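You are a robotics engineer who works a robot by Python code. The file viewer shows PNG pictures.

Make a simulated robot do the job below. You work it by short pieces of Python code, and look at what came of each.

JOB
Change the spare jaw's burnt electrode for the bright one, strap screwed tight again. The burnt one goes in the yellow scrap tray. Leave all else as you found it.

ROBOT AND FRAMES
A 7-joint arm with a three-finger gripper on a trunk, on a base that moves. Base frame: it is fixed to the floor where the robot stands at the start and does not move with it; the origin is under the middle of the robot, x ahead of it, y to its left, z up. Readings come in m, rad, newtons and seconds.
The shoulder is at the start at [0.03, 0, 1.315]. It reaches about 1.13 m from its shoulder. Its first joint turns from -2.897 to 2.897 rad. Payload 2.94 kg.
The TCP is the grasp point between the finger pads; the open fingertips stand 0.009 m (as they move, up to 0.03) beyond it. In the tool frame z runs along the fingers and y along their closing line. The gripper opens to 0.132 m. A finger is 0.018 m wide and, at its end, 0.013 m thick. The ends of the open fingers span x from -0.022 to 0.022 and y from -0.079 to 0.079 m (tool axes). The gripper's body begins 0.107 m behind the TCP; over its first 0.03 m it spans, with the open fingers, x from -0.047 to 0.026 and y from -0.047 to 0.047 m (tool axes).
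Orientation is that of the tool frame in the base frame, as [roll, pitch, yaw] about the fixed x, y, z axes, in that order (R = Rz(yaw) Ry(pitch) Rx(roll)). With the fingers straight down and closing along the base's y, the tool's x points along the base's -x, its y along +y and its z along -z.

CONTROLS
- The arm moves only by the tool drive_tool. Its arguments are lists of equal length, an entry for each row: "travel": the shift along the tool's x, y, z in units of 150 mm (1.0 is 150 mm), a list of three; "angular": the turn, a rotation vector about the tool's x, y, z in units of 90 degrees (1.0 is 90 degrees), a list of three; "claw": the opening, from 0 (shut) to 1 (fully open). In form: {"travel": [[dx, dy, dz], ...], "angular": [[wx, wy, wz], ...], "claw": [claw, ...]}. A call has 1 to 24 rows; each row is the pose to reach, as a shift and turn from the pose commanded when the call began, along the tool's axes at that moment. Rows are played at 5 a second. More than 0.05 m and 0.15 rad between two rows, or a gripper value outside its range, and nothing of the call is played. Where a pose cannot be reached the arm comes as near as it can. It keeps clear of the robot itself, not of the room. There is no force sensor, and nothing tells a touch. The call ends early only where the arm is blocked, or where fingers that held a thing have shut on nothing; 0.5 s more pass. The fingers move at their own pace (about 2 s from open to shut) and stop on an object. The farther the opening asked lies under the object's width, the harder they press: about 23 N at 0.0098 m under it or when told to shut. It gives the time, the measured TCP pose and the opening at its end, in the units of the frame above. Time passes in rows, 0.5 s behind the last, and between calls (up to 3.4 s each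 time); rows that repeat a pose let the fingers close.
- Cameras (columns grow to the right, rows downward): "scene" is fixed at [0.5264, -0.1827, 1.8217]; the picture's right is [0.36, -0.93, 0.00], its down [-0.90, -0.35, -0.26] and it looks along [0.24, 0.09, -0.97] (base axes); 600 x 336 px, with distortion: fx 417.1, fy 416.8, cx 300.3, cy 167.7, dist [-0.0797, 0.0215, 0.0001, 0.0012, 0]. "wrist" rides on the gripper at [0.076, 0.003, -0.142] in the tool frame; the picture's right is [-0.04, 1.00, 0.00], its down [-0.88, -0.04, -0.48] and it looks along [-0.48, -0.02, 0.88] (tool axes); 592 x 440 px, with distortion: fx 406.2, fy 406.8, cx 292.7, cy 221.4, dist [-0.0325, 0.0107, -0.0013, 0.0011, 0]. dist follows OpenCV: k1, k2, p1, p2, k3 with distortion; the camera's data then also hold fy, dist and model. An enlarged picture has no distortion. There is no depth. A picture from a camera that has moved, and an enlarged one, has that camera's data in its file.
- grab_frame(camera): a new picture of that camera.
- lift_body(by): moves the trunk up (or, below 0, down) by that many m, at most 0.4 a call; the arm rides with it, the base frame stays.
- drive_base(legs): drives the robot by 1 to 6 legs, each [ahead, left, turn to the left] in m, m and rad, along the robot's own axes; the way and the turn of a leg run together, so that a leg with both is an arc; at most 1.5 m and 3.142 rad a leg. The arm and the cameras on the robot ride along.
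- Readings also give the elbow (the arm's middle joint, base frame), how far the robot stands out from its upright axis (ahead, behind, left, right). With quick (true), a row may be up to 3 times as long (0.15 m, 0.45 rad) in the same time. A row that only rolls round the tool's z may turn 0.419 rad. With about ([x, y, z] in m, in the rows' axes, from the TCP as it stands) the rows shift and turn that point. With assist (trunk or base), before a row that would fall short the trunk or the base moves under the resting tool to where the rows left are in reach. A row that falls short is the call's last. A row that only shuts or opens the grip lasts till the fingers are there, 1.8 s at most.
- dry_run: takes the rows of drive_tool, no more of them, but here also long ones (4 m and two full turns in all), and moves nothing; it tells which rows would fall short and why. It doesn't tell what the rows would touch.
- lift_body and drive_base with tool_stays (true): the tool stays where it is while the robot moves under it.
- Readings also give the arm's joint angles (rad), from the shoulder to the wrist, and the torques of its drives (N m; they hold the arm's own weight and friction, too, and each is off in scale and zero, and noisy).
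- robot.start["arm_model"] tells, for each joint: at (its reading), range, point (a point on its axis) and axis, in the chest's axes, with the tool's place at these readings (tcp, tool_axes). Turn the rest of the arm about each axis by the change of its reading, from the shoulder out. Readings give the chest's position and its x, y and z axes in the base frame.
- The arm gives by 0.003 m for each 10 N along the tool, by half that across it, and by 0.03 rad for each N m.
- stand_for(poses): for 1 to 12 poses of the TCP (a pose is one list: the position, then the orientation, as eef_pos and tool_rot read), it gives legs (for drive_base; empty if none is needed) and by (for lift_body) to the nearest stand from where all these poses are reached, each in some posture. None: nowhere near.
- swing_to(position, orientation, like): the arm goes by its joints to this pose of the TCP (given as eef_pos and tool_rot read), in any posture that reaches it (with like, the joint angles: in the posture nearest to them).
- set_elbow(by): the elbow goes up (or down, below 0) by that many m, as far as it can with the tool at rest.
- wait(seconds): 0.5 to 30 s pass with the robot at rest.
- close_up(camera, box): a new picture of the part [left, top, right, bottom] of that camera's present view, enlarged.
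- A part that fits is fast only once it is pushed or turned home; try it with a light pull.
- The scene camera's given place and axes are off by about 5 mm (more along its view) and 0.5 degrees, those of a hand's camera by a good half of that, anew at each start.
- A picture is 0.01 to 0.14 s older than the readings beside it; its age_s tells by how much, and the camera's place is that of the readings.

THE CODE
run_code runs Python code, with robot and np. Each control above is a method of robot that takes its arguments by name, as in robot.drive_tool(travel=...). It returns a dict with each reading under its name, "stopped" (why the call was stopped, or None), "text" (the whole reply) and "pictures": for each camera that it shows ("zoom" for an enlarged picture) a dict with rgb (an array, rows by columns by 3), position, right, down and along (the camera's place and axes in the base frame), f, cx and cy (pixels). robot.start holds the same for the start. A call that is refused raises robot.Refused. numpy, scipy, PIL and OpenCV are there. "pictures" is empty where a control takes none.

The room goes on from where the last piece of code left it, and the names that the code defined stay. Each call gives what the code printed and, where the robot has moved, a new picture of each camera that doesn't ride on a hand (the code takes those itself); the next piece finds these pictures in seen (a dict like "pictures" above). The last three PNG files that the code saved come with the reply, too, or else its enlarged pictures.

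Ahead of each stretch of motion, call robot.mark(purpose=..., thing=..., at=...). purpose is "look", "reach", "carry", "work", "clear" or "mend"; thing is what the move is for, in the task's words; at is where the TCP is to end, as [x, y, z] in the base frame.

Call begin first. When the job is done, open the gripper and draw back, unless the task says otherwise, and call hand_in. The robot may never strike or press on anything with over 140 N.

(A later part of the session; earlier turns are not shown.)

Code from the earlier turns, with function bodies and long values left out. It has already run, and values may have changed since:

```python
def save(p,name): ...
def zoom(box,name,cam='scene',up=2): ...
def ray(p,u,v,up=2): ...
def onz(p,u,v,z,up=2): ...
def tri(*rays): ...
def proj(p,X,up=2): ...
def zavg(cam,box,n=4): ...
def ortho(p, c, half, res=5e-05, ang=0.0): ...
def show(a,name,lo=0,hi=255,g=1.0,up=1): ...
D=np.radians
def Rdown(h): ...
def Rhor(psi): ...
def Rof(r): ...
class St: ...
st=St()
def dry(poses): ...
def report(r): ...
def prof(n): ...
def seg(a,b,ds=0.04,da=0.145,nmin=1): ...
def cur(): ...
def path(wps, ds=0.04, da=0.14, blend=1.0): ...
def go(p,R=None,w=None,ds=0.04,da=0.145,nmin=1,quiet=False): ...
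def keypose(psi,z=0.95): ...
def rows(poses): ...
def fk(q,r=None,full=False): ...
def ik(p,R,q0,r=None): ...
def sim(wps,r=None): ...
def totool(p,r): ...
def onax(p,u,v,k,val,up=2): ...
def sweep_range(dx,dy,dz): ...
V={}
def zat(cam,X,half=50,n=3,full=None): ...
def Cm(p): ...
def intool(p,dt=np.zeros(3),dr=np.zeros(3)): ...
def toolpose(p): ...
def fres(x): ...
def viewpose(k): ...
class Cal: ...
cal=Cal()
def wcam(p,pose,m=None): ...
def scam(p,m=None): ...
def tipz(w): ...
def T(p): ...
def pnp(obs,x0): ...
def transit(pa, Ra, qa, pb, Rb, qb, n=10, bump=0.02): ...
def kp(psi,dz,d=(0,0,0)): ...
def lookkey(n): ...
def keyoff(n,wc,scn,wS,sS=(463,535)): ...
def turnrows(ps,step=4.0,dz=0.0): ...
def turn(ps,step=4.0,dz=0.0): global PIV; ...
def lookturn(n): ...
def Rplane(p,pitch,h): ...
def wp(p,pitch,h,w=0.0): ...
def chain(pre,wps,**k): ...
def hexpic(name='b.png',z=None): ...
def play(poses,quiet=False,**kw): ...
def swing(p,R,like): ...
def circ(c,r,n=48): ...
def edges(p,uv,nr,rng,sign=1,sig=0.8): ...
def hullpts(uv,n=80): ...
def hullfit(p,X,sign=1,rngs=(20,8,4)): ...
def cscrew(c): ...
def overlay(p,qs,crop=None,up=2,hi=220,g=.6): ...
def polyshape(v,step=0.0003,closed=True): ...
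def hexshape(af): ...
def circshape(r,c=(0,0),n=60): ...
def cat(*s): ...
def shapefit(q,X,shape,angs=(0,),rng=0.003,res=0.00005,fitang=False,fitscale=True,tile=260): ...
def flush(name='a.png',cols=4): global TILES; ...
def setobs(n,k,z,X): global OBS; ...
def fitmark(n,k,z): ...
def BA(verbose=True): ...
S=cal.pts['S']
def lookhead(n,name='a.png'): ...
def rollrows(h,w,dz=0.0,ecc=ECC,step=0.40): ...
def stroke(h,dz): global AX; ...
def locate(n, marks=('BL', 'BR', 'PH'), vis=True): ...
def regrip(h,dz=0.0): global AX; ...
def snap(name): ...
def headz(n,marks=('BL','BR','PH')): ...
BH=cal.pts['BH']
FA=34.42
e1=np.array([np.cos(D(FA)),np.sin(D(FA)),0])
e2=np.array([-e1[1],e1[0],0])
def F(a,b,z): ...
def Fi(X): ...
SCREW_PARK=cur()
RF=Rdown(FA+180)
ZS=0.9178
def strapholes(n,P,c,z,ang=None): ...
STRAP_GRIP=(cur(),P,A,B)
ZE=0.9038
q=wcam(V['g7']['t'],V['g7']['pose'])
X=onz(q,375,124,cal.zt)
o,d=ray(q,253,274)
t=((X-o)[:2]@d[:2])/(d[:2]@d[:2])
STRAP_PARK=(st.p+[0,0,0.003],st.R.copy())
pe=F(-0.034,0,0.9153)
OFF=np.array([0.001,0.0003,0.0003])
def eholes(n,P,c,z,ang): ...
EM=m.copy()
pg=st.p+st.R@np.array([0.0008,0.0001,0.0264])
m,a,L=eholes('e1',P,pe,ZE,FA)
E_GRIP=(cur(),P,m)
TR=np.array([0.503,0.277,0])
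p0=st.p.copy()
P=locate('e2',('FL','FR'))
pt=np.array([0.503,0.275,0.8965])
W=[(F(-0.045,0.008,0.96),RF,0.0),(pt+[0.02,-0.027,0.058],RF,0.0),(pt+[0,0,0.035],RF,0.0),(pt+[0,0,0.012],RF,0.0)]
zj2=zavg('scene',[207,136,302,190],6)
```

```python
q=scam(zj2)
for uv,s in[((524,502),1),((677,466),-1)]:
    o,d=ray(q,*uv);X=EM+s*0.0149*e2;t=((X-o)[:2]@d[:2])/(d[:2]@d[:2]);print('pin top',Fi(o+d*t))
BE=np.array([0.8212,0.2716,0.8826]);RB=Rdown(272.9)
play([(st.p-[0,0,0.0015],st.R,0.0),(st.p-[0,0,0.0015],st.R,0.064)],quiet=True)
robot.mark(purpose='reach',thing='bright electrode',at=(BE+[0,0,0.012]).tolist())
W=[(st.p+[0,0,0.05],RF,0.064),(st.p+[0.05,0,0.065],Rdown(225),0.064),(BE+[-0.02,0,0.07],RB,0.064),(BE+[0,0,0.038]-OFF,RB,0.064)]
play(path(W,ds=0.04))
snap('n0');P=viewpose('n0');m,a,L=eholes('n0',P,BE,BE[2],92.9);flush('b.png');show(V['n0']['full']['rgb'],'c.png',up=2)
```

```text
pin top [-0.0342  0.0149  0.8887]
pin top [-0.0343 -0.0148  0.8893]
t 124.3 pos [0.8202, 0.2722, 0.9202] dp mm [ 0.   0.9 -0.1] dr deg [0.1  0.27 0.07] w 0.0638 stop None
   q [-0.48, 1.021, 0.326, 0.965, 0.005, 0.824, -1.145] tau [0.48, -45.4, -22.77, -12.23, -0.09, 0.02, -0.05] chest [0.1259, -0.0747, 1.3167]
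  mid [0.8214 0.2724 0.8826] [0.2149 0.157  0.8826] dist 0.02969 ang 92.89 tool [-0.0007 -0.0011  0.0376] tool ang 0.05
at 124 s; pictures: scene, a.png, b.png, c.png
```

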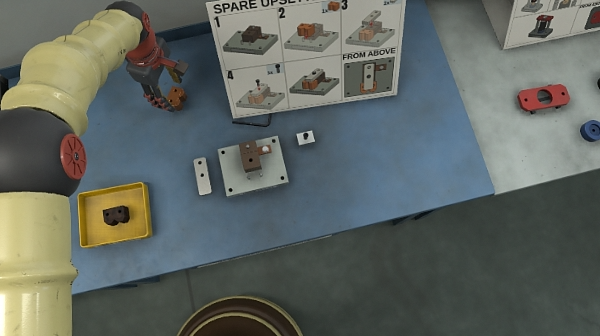

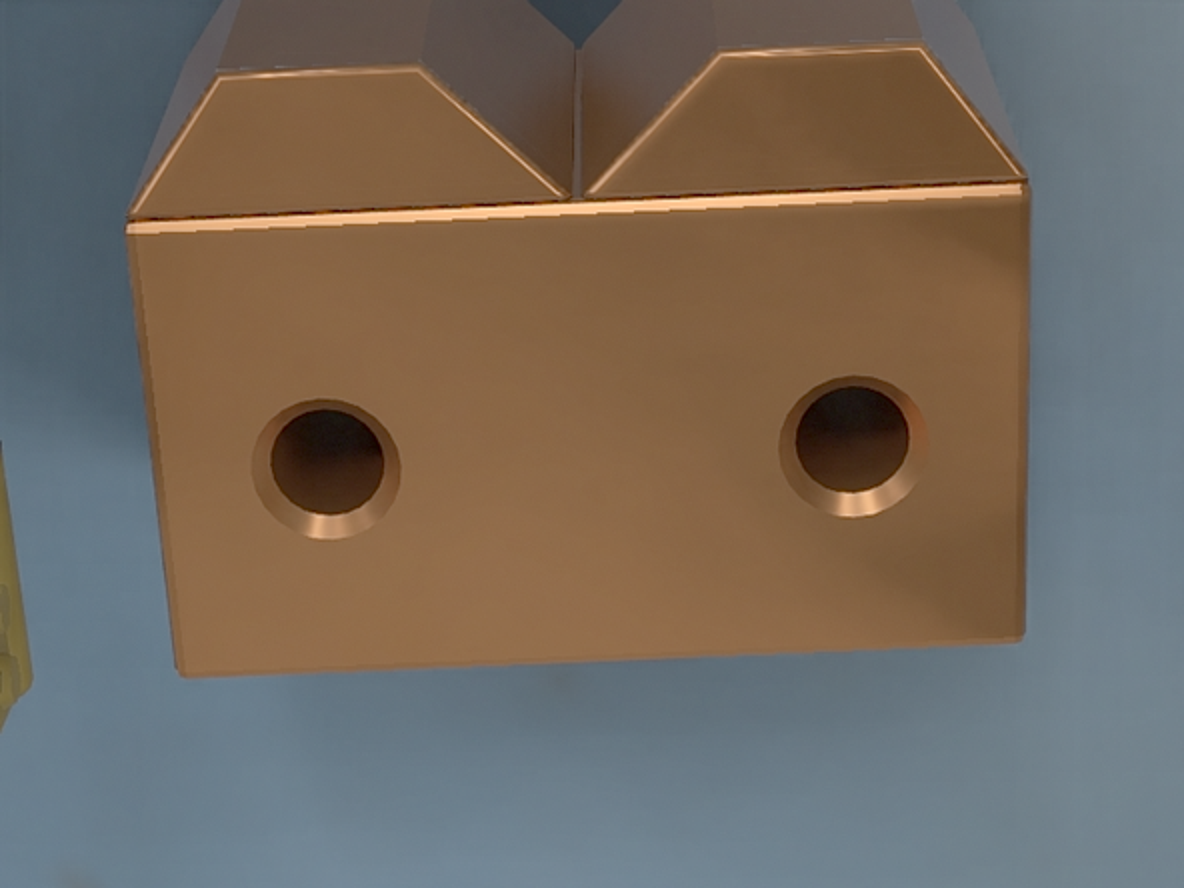

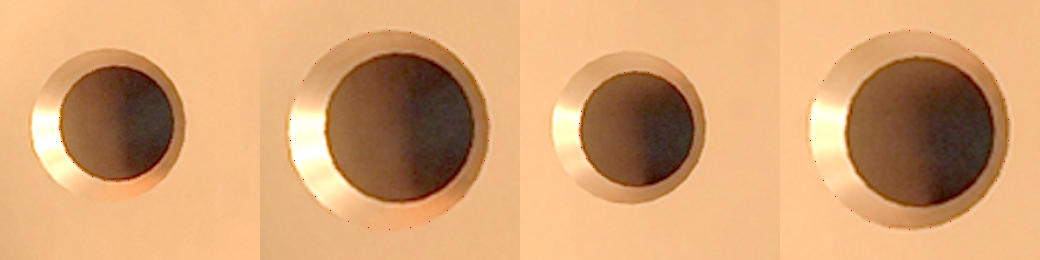

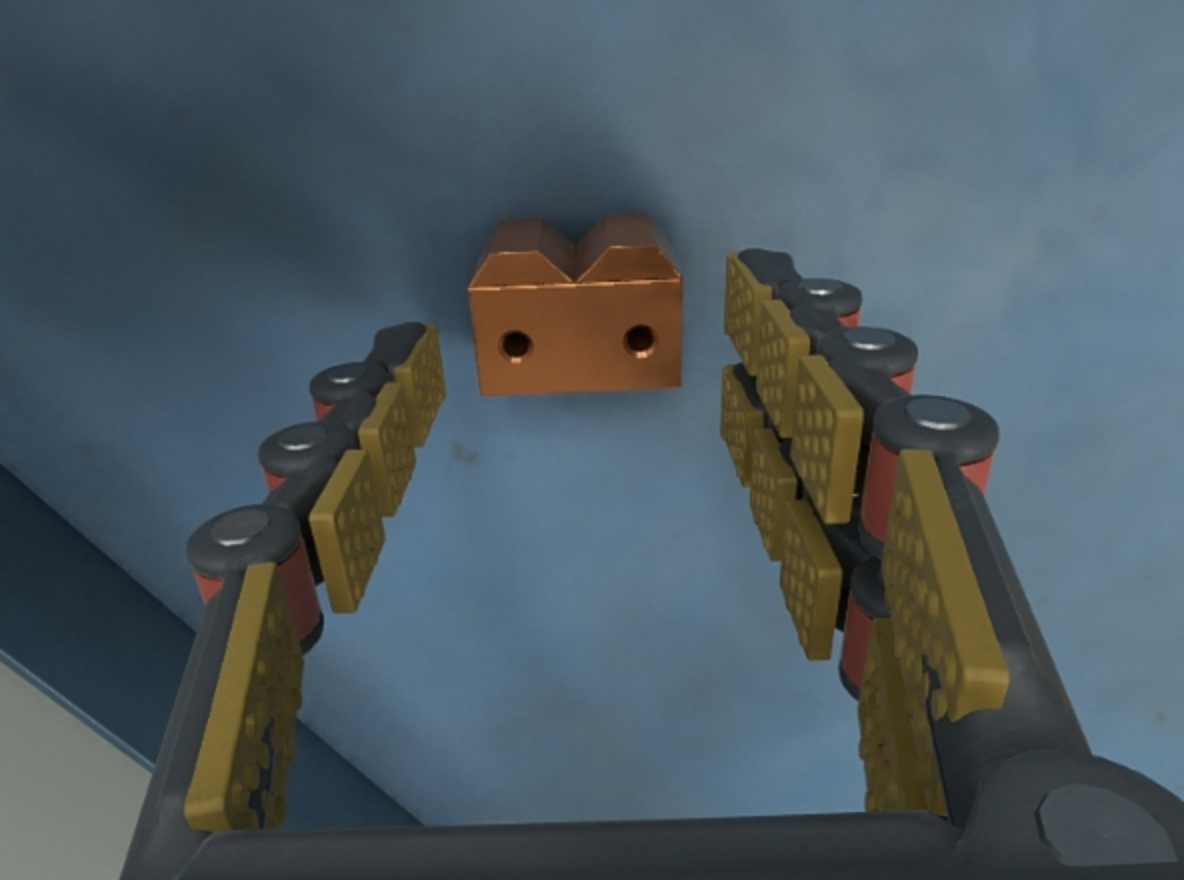

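```python
pg=st.p+st.R@np.array([-0.0011,-0.0011,0.0265])
play(seg(cur(),(pg,st.R,0.062),ds=0.009)+[(pg,st.R,0.0)])
snap('n1');V['n1']['load']=True;P=viewpose('n1');m,a,L=eholes('n1',P,BE,P[0][2]-0.0119,92.9);TILES=[]
assert abs(st.last['gripper_width']-0.05)<0.002
pe=E_GRIP[0][0].copy()
robot.mark(purpose='carry',thing='bright electrode onto the two pins',at=pe.tolist())
W=[(st.p+[0,0,0.05],RB,0.0),(st.p+[-0.03,-0.05,0.08],Rdown(260),0.0),(pe+0.03*e2+[0,0,0.062],RF,0.0),(pe+[0,0,0.052],RF,0.0),(pe+[0,0,0.036],RF,0.0)]
play(path(W,ds=0.03))
P=locate('n2',('FL','FR'));m,a,L=eholes('n2',P,EM,P[0][2]-0.0119,FA);flush('b.png',6);show(V['n2']['full']['rgb'],'c.png',up=2)
```

```text
t 126.7 pos [0.8197, 0.2746, 0.894] dp mm [-1.5  2.1  0.2] dr deg [0.04 0.27 0.07] w 0.0496 stop None
   q [-0.482, 1.07, 0.326, 0.934, 0.003, 0.806, -1.141] tau [0.7, -44.08, -22.65, -11.9, -0.36, 0.39, 0.03] chest [0.126, -0.0746, 1.3167]
  mid [0.8215 0.2735 0.8817] [0.2156 0.1579 0.8817] dist 0.02974 ang 92.9 tool [ 0.0003 -0.      0.0119] tool ang 0.08
t 130.1 pos [0.702, 0.0026, 0.9515] dp mm [-1.1  1.1  0.2] dr deg [0.15 0.04 0.05] w 0.0496 stop None
   q [-0.143, 0.511, 0.604, 1.555, 0.007, 0.464, -0.463] tau [0.48, -36.29, -20.34, -9.44, 0.01, -0.12, -0.19] chest [0.1259, -0.0775, 1.3173]
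  hand [0.7041 0.0024 0.9518] -cmd mm [0.9 0.9 0.5] res [-0.1 -0.1 -0.1  0.3]
  mid [0.7039 0.0022 0.9399] [-0.0348  0.0006  0.9399] dist 0.02975 ang 34.47 tool [ 0.0003 -0.      0.0119] tool ang 0.05
at 130 s; pictures: scene, a.png, b.png, c.png
```

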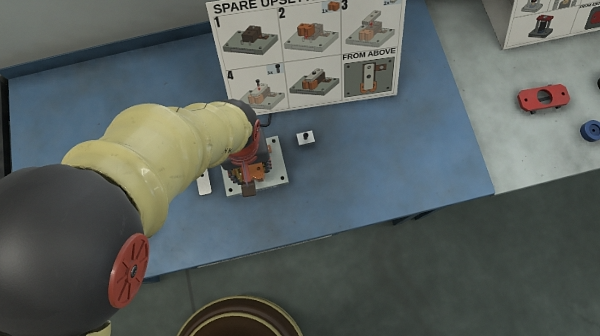

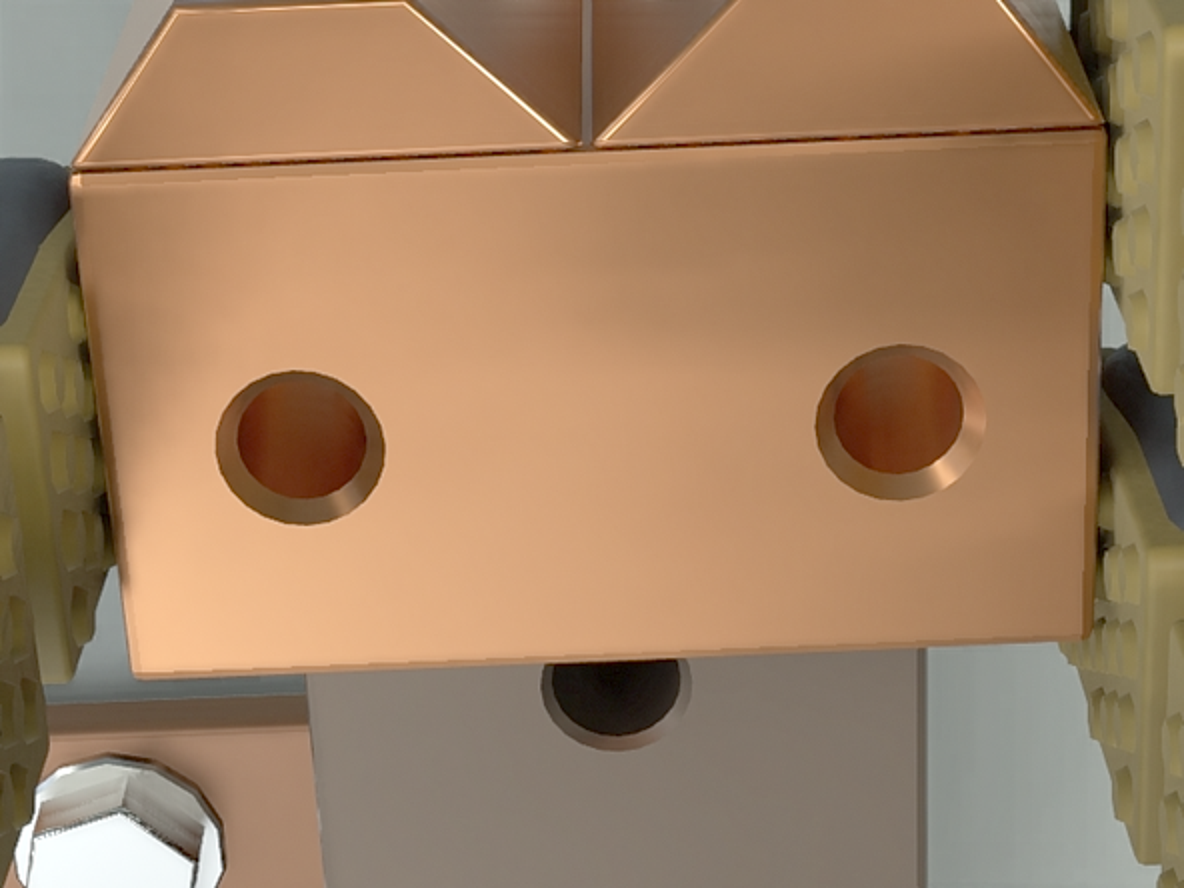

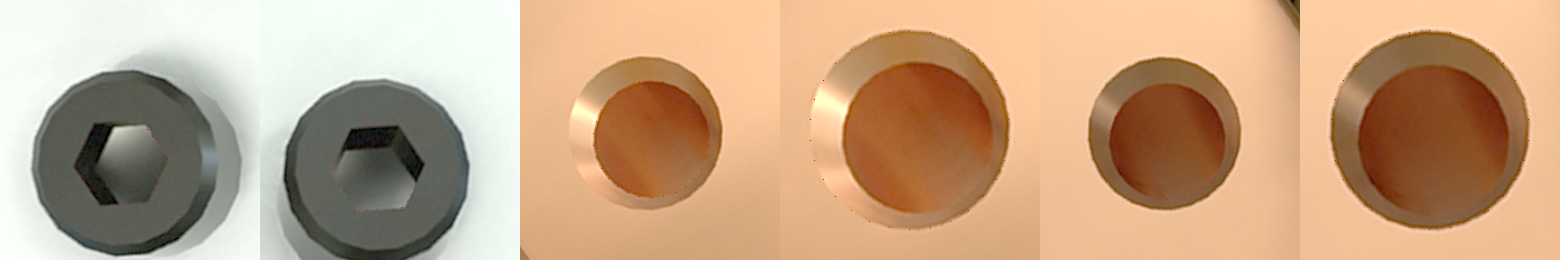

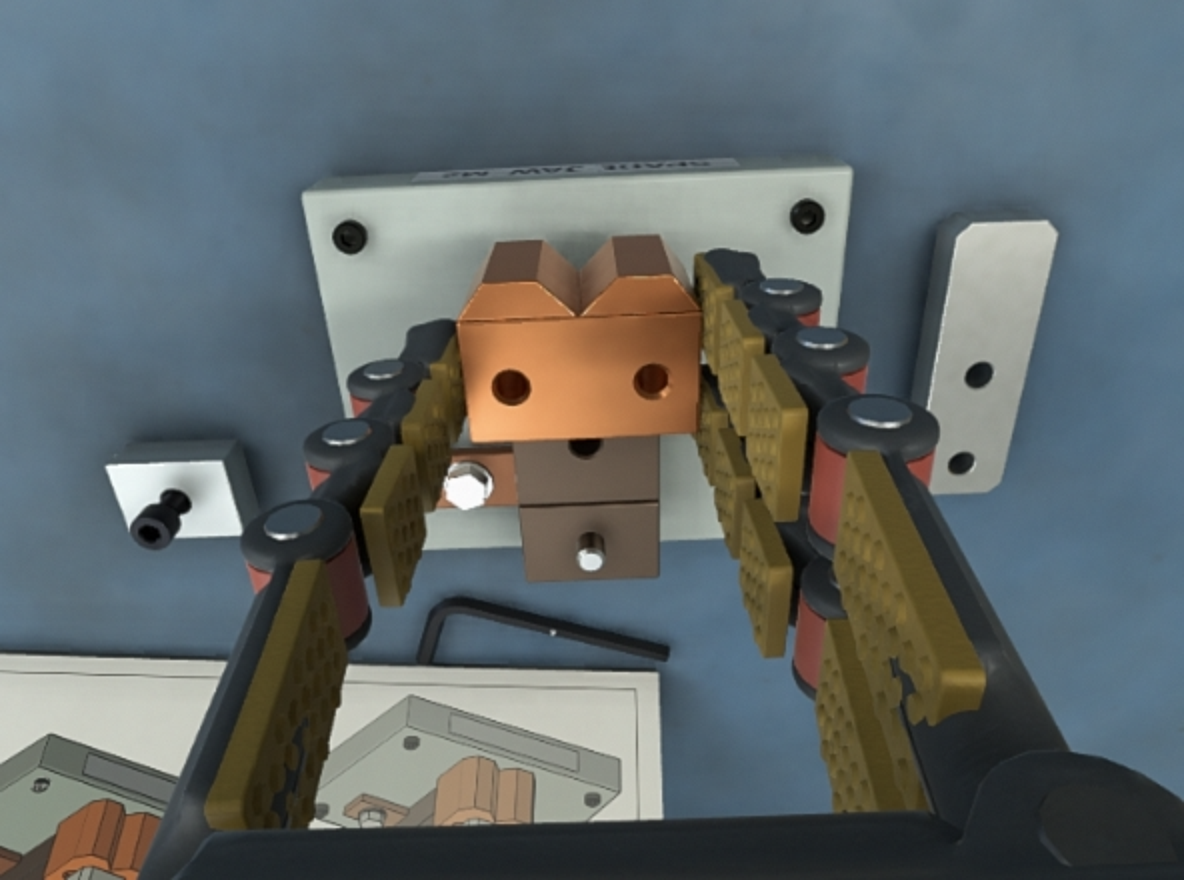

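```python
p0=pe+0.0004*e1-0.0006*e2
play([(p0+[0,0,d],RF,0.0) for d in(0.033,0.028,0.023,0.020,0.018,0.016,0.0135)])
P=locate('n3',('FL','FR'));m,a,L=eholes('n3',P,EM,P[0][2]-0.0119,FA);TILES=[]
if P[0][2]-st.p[2]<0.0015 and abs((P[1].T@(m-P[0]))[0]-0.0003)<0.0005:
    play([(p0+[0,0,d],RF,0.0) for d in(0.011,0.007,0.003,0.0005,-0.002)])
    P=locate('n4',('FL','FR'));m,a,L=eholes('n4',P,EM,P[0][2]-0.0119,FA);TILES=[];show(V['n4']['full']['rgb'],'c.png',up=2)
```

```text
t 132.4 pos [0.7029, 0.0014, 0.9297] dp mm [-0.9  0.2  0.9] dr deg [0.25 0.1  0.05] w 0.0496 stop None
   q [-0.141, 0.555, 0.616, 1.529, 0.01, 0.436, -0.468] tau [1.23, -37.05, -22.1, -9.88, -0.25, -0.03, -0.13] chest [0.1257, -0.0776, 1.3173]
  hand [0.7046 0.0018 0.9286] -cmd mm [ 0.7  0.6 -0.2] res [-0.1 -0.1  0.   0.3]
  mid [0.7043 0.0017 0.9167] [-0.0347 -0.0001  0.9167] dist 0.02974 ang 34.44 tool [ 0.0003 -0.      0.0119] tool ang 0.1
t 133.6 pos [0.7027, 0.0014, 0.9164] dp mm [-1.1  0.2  3.1] dr deg [0.25 0.1  0.05] w 0.0496 stop None
   q [-0.141, 0.581, 0.621, 1.511, 0.01, 0.424, -0.469] tau [2.07, -33.96, -20.33, -9.96, -0.33, -0.68, -0.25] chest [0.1247, -0.0776, 1.3168]
  hand [0.7048 0.002  0.9161] -cmd mm [0.9 0.8 2.8] res [-0.   0.1 -0.   0. ]
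  mid [0.7045 0.0019 0.9042] [-0.0345 -0.      0.9042] dist 0.02975 ang 34.49 tool [0.0003 0.     0.0119] tool ang 0.02
at 134 s; pictures: scene, a.png, c.png
```

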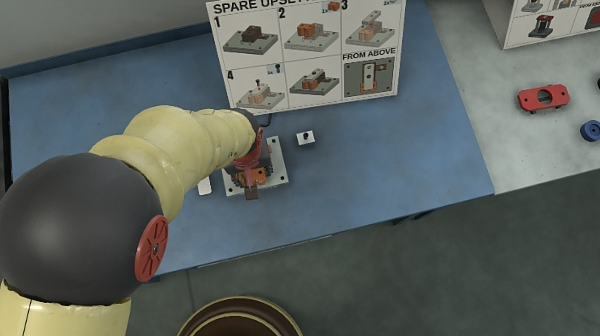

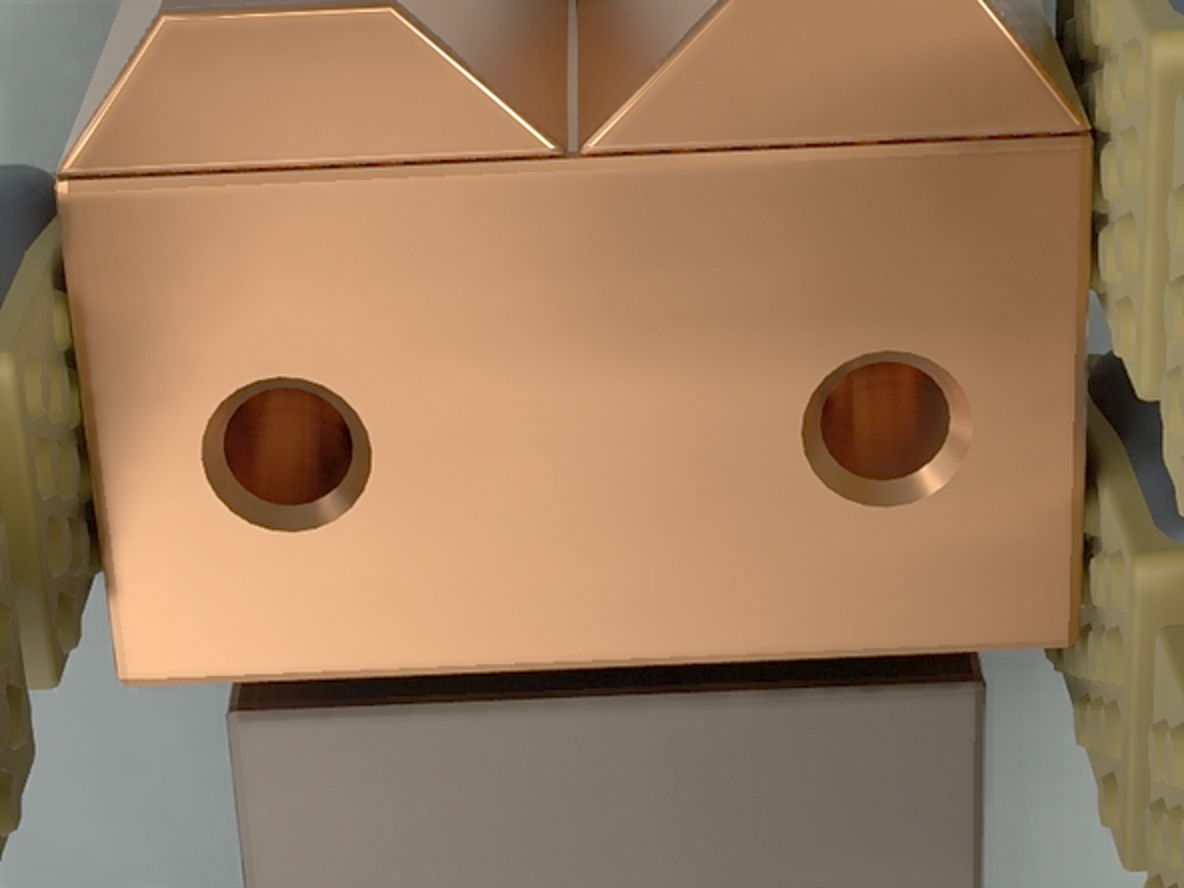

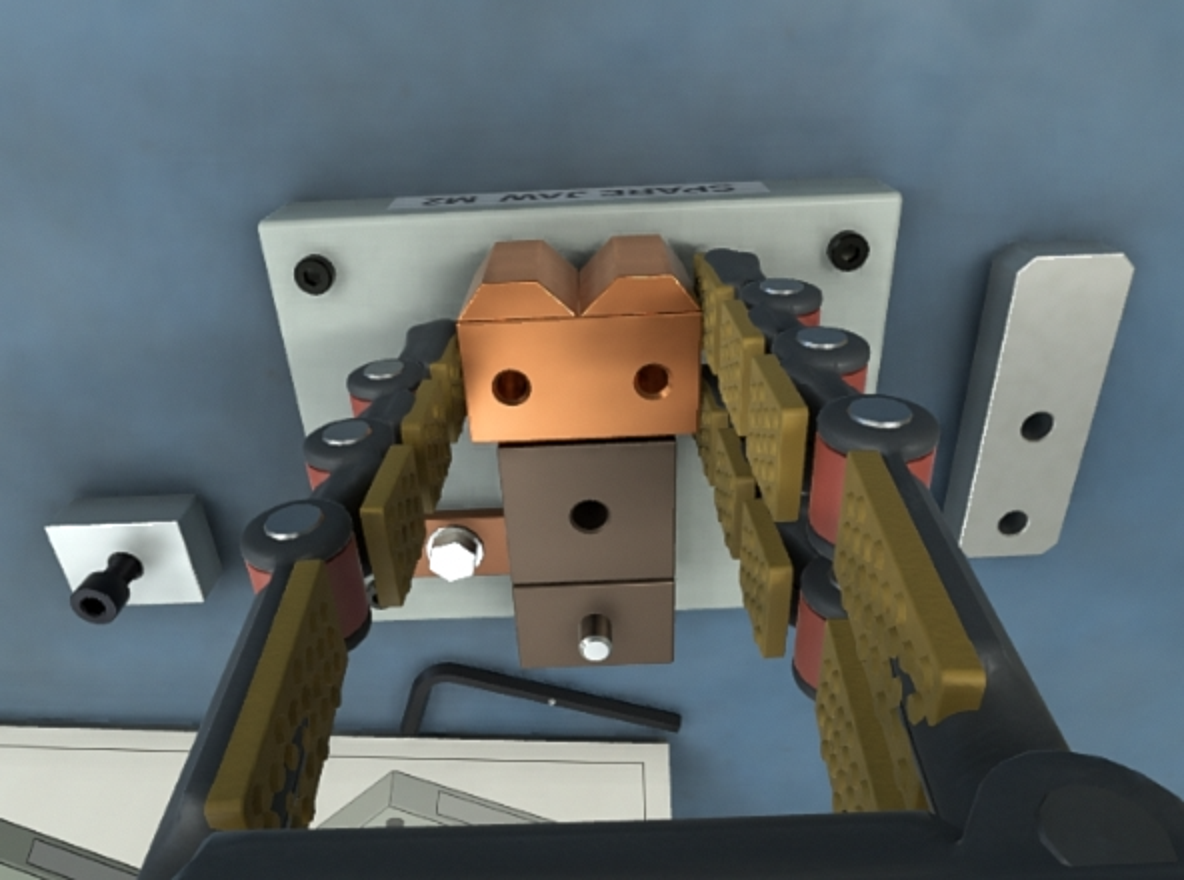

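```python
robot.mark(purpose='clear',thing='bright electrode',at=(st.p+[0,0,0.04]).tolist())
play([(st.p+[0,0,0.001],st.R,0.0),(st.p+[0,0,0.001],st.R,0.062)],quiet=True)
pk=STRAP_PARK[0]
robot.mark(purpose='reach',thing='strap',at=pk.tolist())
W=[(st.p+[0,0,0.042],RF,0.062),(F(-0.02,0.06,0.962),RF,0.05),(pk+[0,0,0.055],RF,0.044),(pk+[0,0,0.016],RF,0.044)]
play(path(W,ds=0.025))
P=locate('s4',('FL',));A,B=strapholes('s4',P,F(0.0005,0.125,0),cal.zt+0.014)
zj3=zavg('scene',[207,136,302,190],6);show(zj3['avg'],'a.png',0,200,.6,2)
for s in(1,-1):print(Fi(shapefit(scam(zj3),F(-0.034,s*0.0148,ZE),circshape(0.0032),rng=0.002)[0]))
flush('b.png',6);show(V['s4']['full']['rgb'],'c.png',up=2)
```

```text
t 137.2 pos [0.6609, 0.1239, 0.8979] dp mm [ 0.3  0.5 -1.2] dr deg [-0.09  0.49  0.05] w 0.0436 stop None
   q [-0.375, 0.593, 0.646, 1.513, 0.007, 0.389, -0.229] tau [0.97, -34.56, -19.16, -7.44, -0.04, -0.07, -0.13] chest [0.1246, -0.0782, 1.3176]
  hand [0.6623 0.123  0.8979] -cmd mm [ 1.7 -0.4 -1.2] res [-0.2  0.1]
  holes [0.0026 0.123  0.8626] [0.0345 0.123  0.8626] dist 0.03188 ang 34.46 tool [-0.0036 -0.0009  0.0352] [-0.0355 -0.0008  0.035 ] 0.985 0.971
[-0.0342  0.0149  0.9038]
[-0.0342 -0.015   0.9038]
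at 137 s; pictures: scene, a.png, b.png, c.png
```

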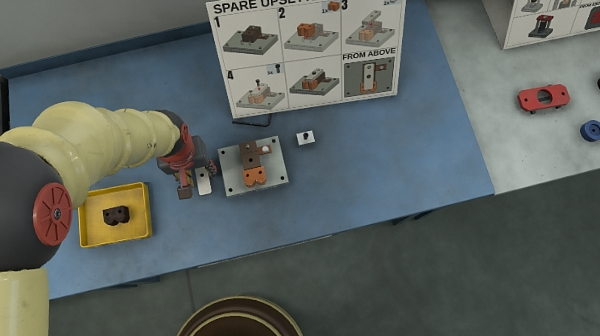

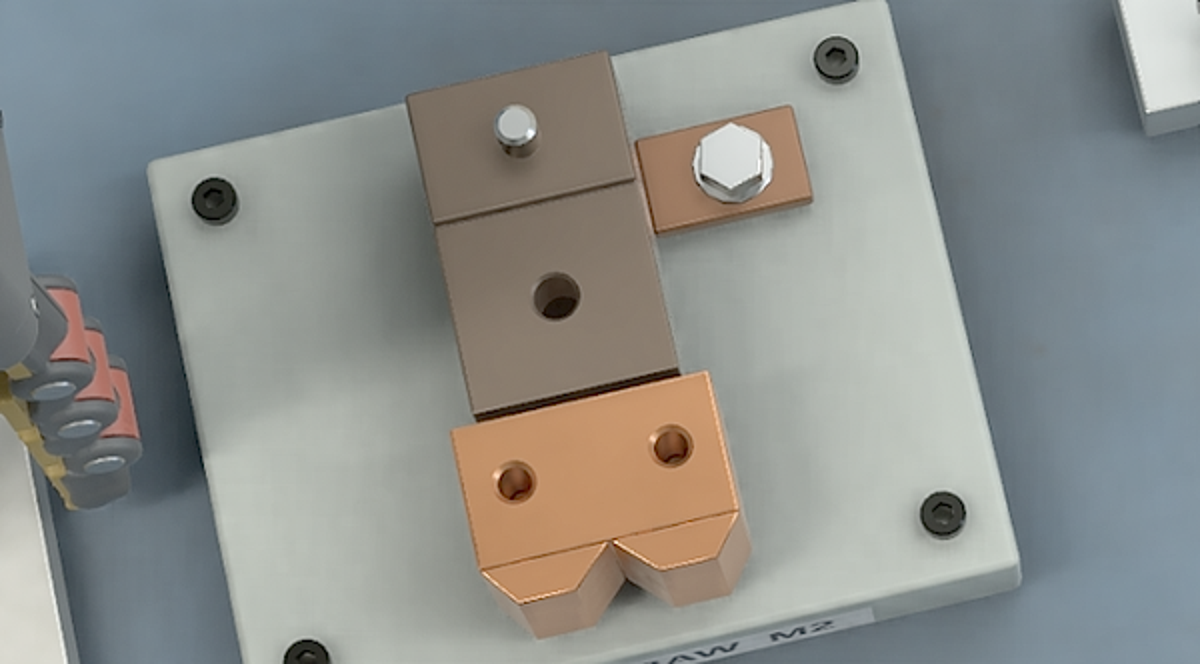

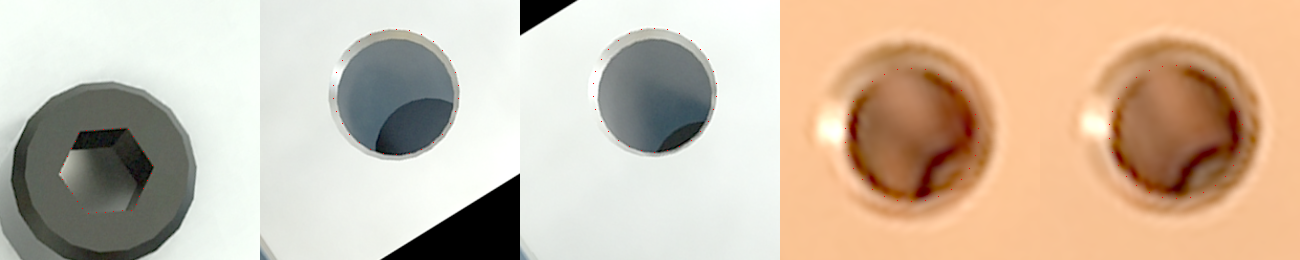

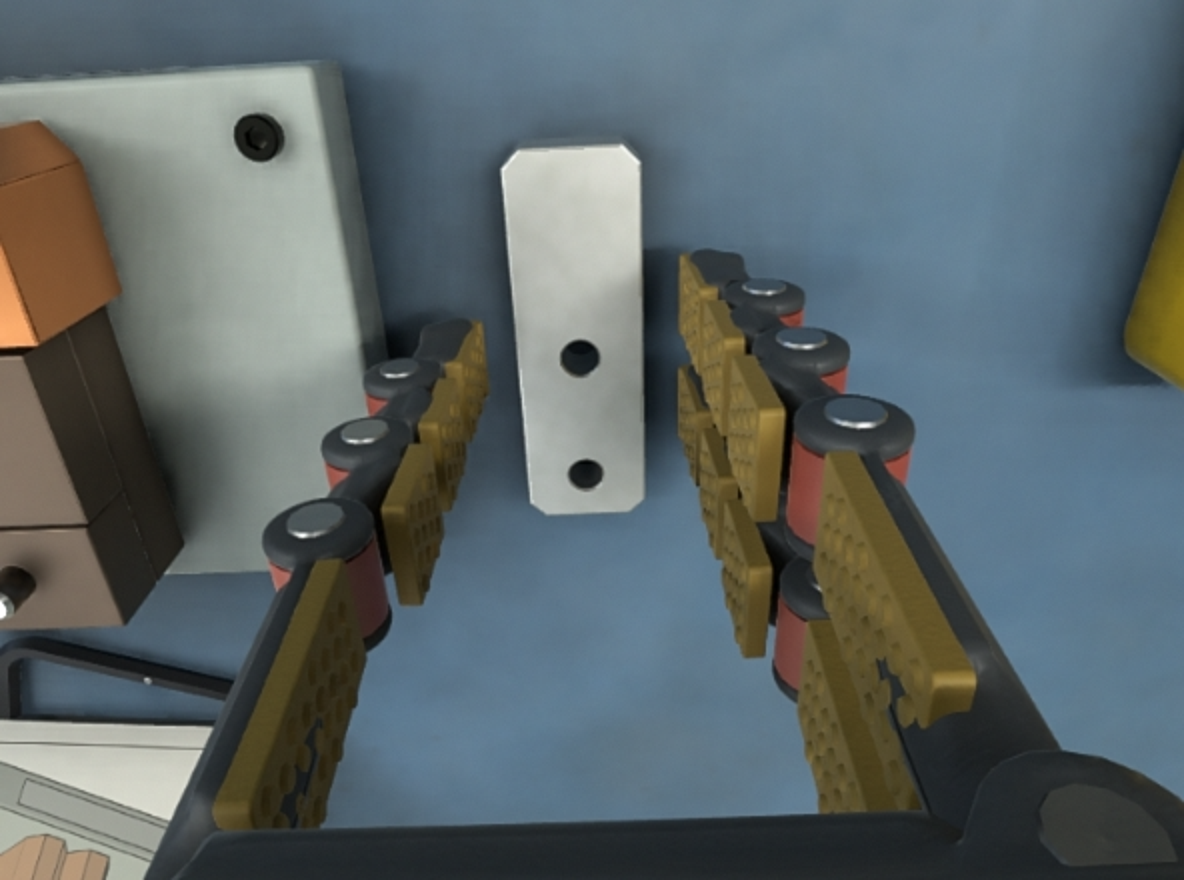

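```python
pg=st.p+st.R@np.array([-0.0006,-0.0008,0.0143])
play(seg(cur(),(pg,st.R,0.042),ds=0.007)+[(pg,st.R,0.0)])
assert abs(st.last['gripper_width']-0.03)<0.002
ps=STRAP_GRIP[0][0]+0.0005*e1+0.0004*e2
robot.mark(purpose='carry',thing='strap onto its pin and the electrode',at=ps.tolist())
W=[(st.p+[0,0,0.05],RF,0.0),(F(-0.003,0.09,0.962),RF,0.0),(ps+0.005*e2+[0,0,0.028],RF,0.0),(ps+[0,0,0.014],RF,0.0)]
play(path(W,ds=0.025))
P=locate('s5',('FL','FR'));A,B=strapholes('s5',P,S,P[0][2]-0.0204);flush('b.png',6);show(V['s5']['full']['rgb'],'c.png',up=2)
q=wcam(V['e0']['pin'],V['e0']['pose']);print('thread hole',Fi(shapefit(q,F(0,0,0.9018),circshape(0.0046),rng=0.001)[0]));TILES=[]
```

```text
t 139.1 pos [0.6625, 0.1225, 0.8855] dp mm [ 1.  -0.5  0.7] dr deg [-0.    0.07 -0.07] w 0.0303 stop None
   q [-0.374, 0.618, 0.651, 1.497, 0.003, 0.37, -0.227] tau [-0.52, -32.46, -19.56, -8.32, 0.01, -0.4, -0.02] chest [0.1249, -0.077, 1.3169]
t 141.6 pos [0.7309, 0.0203, 0.9526] dp mm [1.2 0.4 0.5] dr deg [-0.    0.07 -0.07] w 0.0303 stop None
   q [-0.168, 0.564, 0.581, 1.473, 0.002, 0.517, -0.433] tau [1.89, -37.37, -20.42, -9.57, -0.07, -0.13, -0.17] chest [0.126, -0.0775, 1.3171]
  hand [0.7314 0.0202 0.9513] -cmd mm [ 1.8  0.3 -0.7] res [-0.2 -0.1  0.1  0.1]
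  holes [ 0.0005 -0.0001  0.9309] [ 0.0321 -0.0001  0.9309] dist 0.03156 ang 34.43 tool [-0.0023 -0.      0.0204] [-0.0339 -0.0001  0.0204] 1.015 0.995
thread hole [0.0002 0.     0.9018]
at 142 s; pictures: scene, b.png, c.png
```

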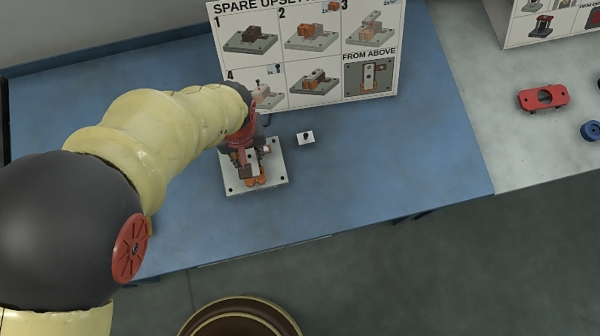

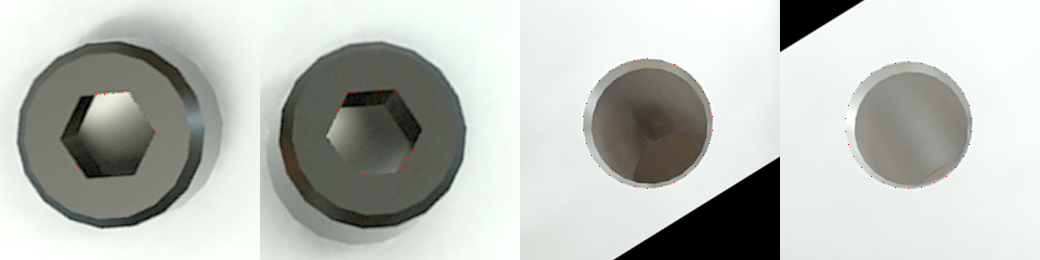

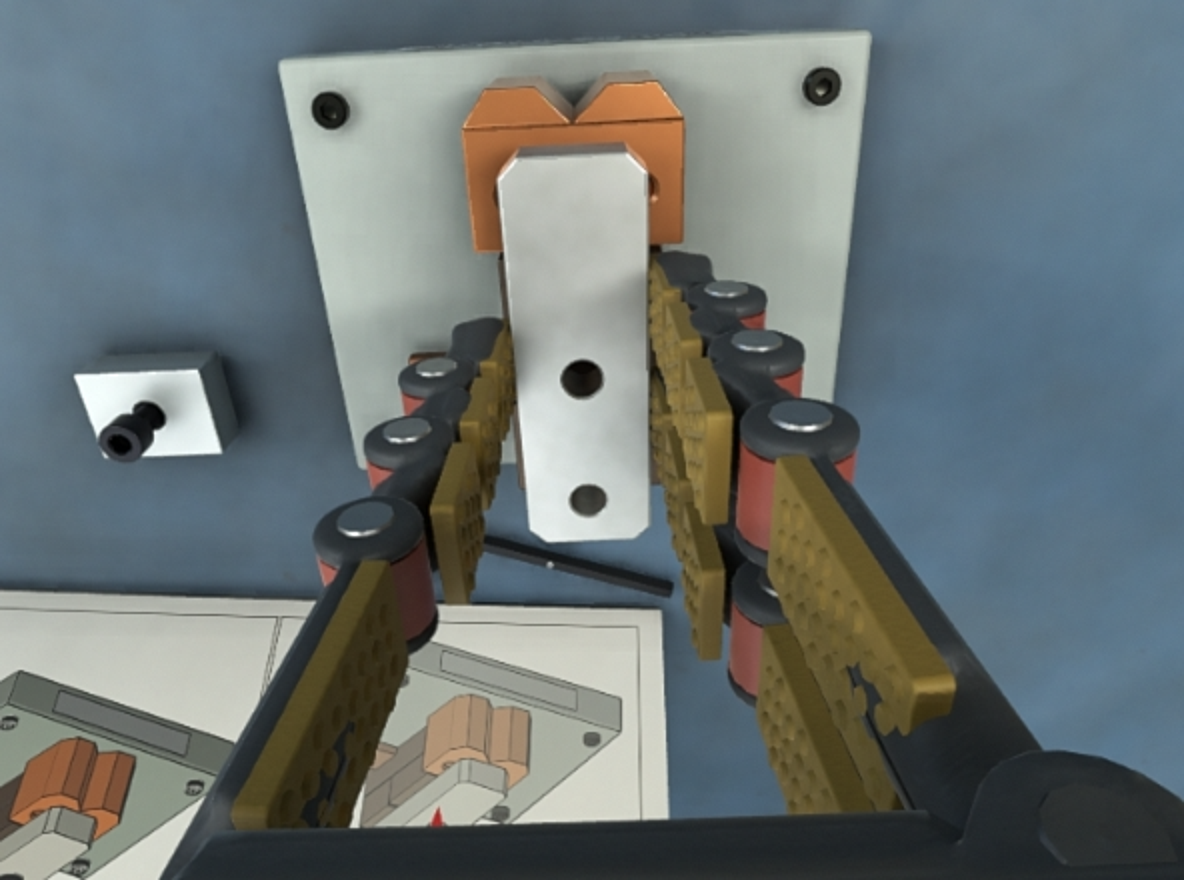

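```python
p0=ps-0.0005*e1+0.0001*e2
play([(p0+[0,0,d],RF,0.0) for d in(0.0125,0.0105,0.0085,0.006,0.003,0.001,0.0)])
P=locate('s6',('FL','FR'));A,B=strapholes('s6',P,S,ZS);flush('b.png',6);show(V['s6']['h']['avg'],'a.png',0,255,.6,2)
V['s6']['scr']=zat('wrist',BH+[0,0,0.012],50,3,wcam(V['s6']['full'],P));show(V['s6']['scr']['avg'],'c.png',0,200,.6,2)
```

```text
t 143.0 pos [0.7289, 0.0194, 0.9396] dp mm [-0.3 -0.3  1.5] dr deg [-0.04  0.32  0.16] w 0.0303 stop None
   q [-0.168, 0.588, 0.586, 1.457, 0.002, 0.51, -0.435] tau [2.4, -34.38, -20.55, -9.86, -0.25, -0.73, 0.02] chest [0.1243, -0.0782, 1.3163]
  hand [0.7305 0.0197 0.9396] -cmd mm [ 1.3 -0.   1.6] res [ 0.   0.3 -0.1 -0.1]
  holes [ 0.0001 -0.0002  0.9178] [0.0318 0.0001 0.9178] dist 0.03172 ang 34.92 tool [-0.0031 -0.0003  0.0218] [-0.0348 -0.0001  0.0217] 0.986 1.006
at 143 s; pictures: scene, b.png, a.png, c.png
```

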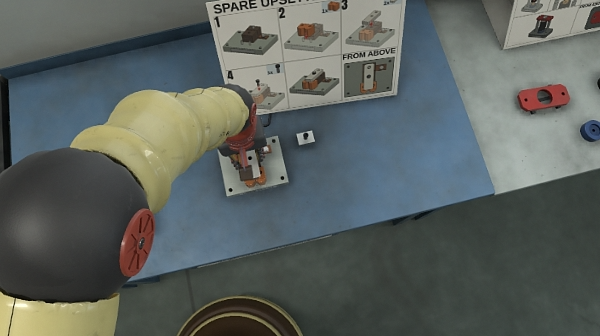

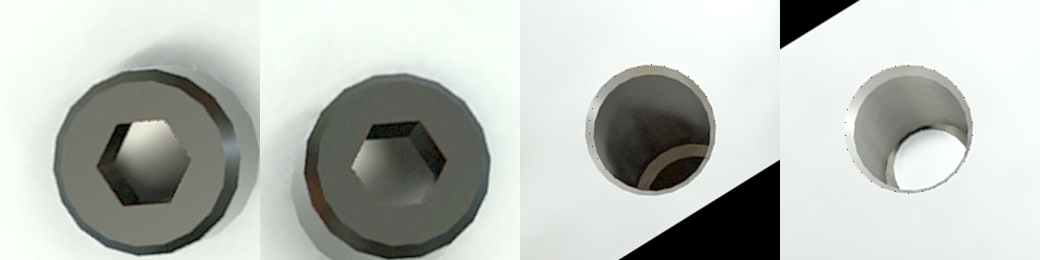

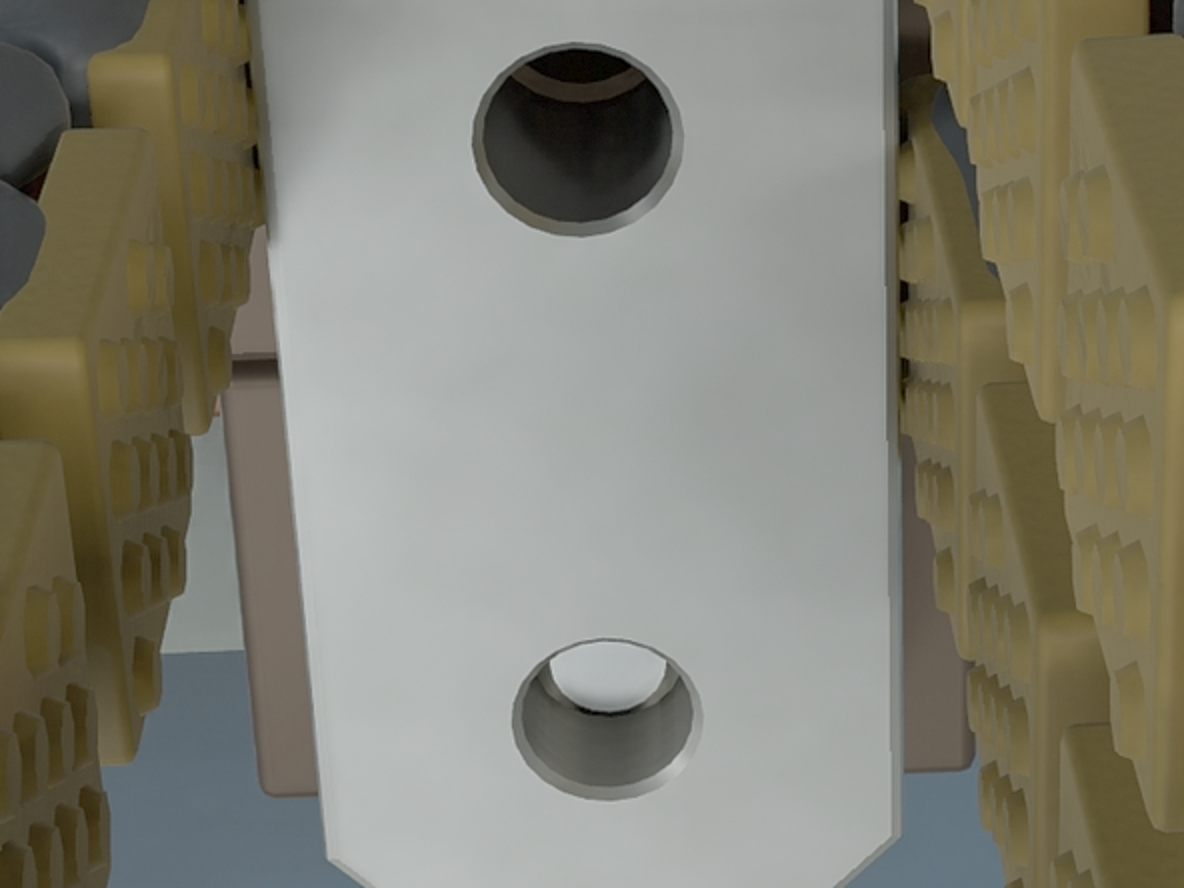

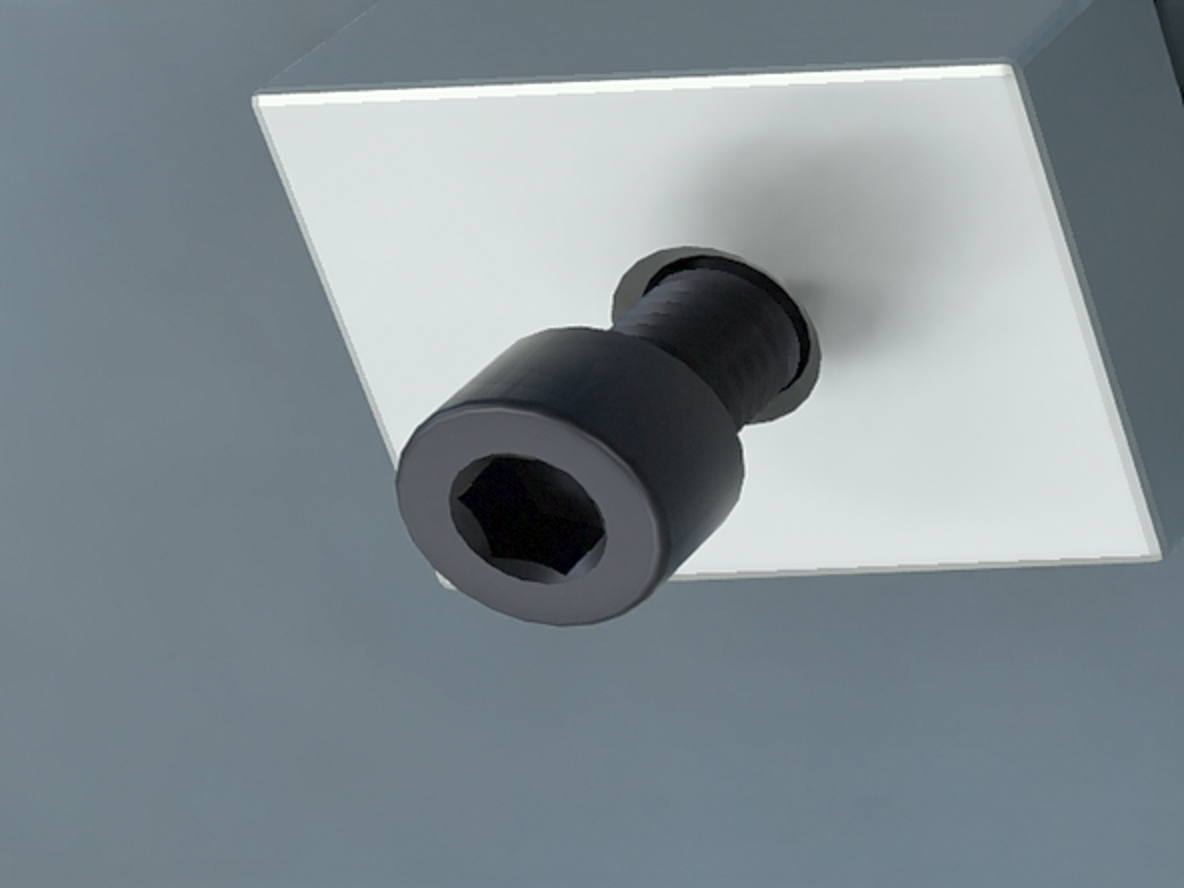

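```python
zb2=zavg('scene',[280,120,330,148],6);Xs=shapefit(scam(zb2),BH+[0,0,0.018],cat(circshape(0.00375),circshape(0.0063)),rng=0.001,fitscale=False)[0]
q=wcam(V['s6']['scr'],P);dB=BH-onz(q,716,335,BH[2]);q['position']=q['position']+dB
H,e=tri(ray(q,528,519),ray(scam(zb2),*proj(scam(zb2),Xs)));print(H,e,H-BH,dB)
robot.mark(purpose='clear',thing='strap',at=(st.p+[0,0,0.02]).tolist())
play([(st.p.copy(),st.R,0.042)],quiet=True)
pk,Rk,_=SCREW_PARK
robot.mark(purpose='reach',thing='strap screw',at=pk.tolist())
W=[(st.p+[0,0,0.032],RF,0.042),(np.r_[(st.p*.4+pk*.6)[:2],0.968],Rdown(262),0.03),(pk+[0,0,0.034],Rk,0.022),(pk+[0,0,0.012],Rk,0.022)]
play(path(W,ds=0.022))
P=locate('p0',('FR',));lookhead('p0b')
q=wcam(V['p0b']['b'],P);X,_,s=shapefit(q,H,cat(circshape(0.00375),circshape(0.0063)),rng=0.002);print(X,s,P[1].T@(X-P[0]));flush('b.png')
```

```text
[ 0.8419 -0.0737  0.8835] [np.float64(8.249243833590028e-07), np.float64(8.249243833494698e-07)] [ 0.0008 -0.0001  0.0182] [-0.0001 -0.0002  0.    ]
t 147.3 pos [0.8424, -0.0729, 0.919] dp mm [0.9 1.  0.2] dr deg [-0.09 -0.12 -0.  ] w 0.0213 stop None
   q [-0.007, 0.838, 0.464, 1.161, -0.002, 0.672, -1.824] tau [1.09, -41.49, -21.57, -11.08, -0.31, -0.18, -0.05] chest [0.1273, -0.0802, 1.3172]
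  hand [ 0.8422 -0.0733  0.9183] -cmd mm [ 0.7  0.6 -0.5] res [ 0.1 -0. ]
[ 0.8419 -0.0738  0.8835] 1.023589921324399 [0.0004 0.0004 0.0348]
at 147 s; pictures: scene, a.png, b.png
```

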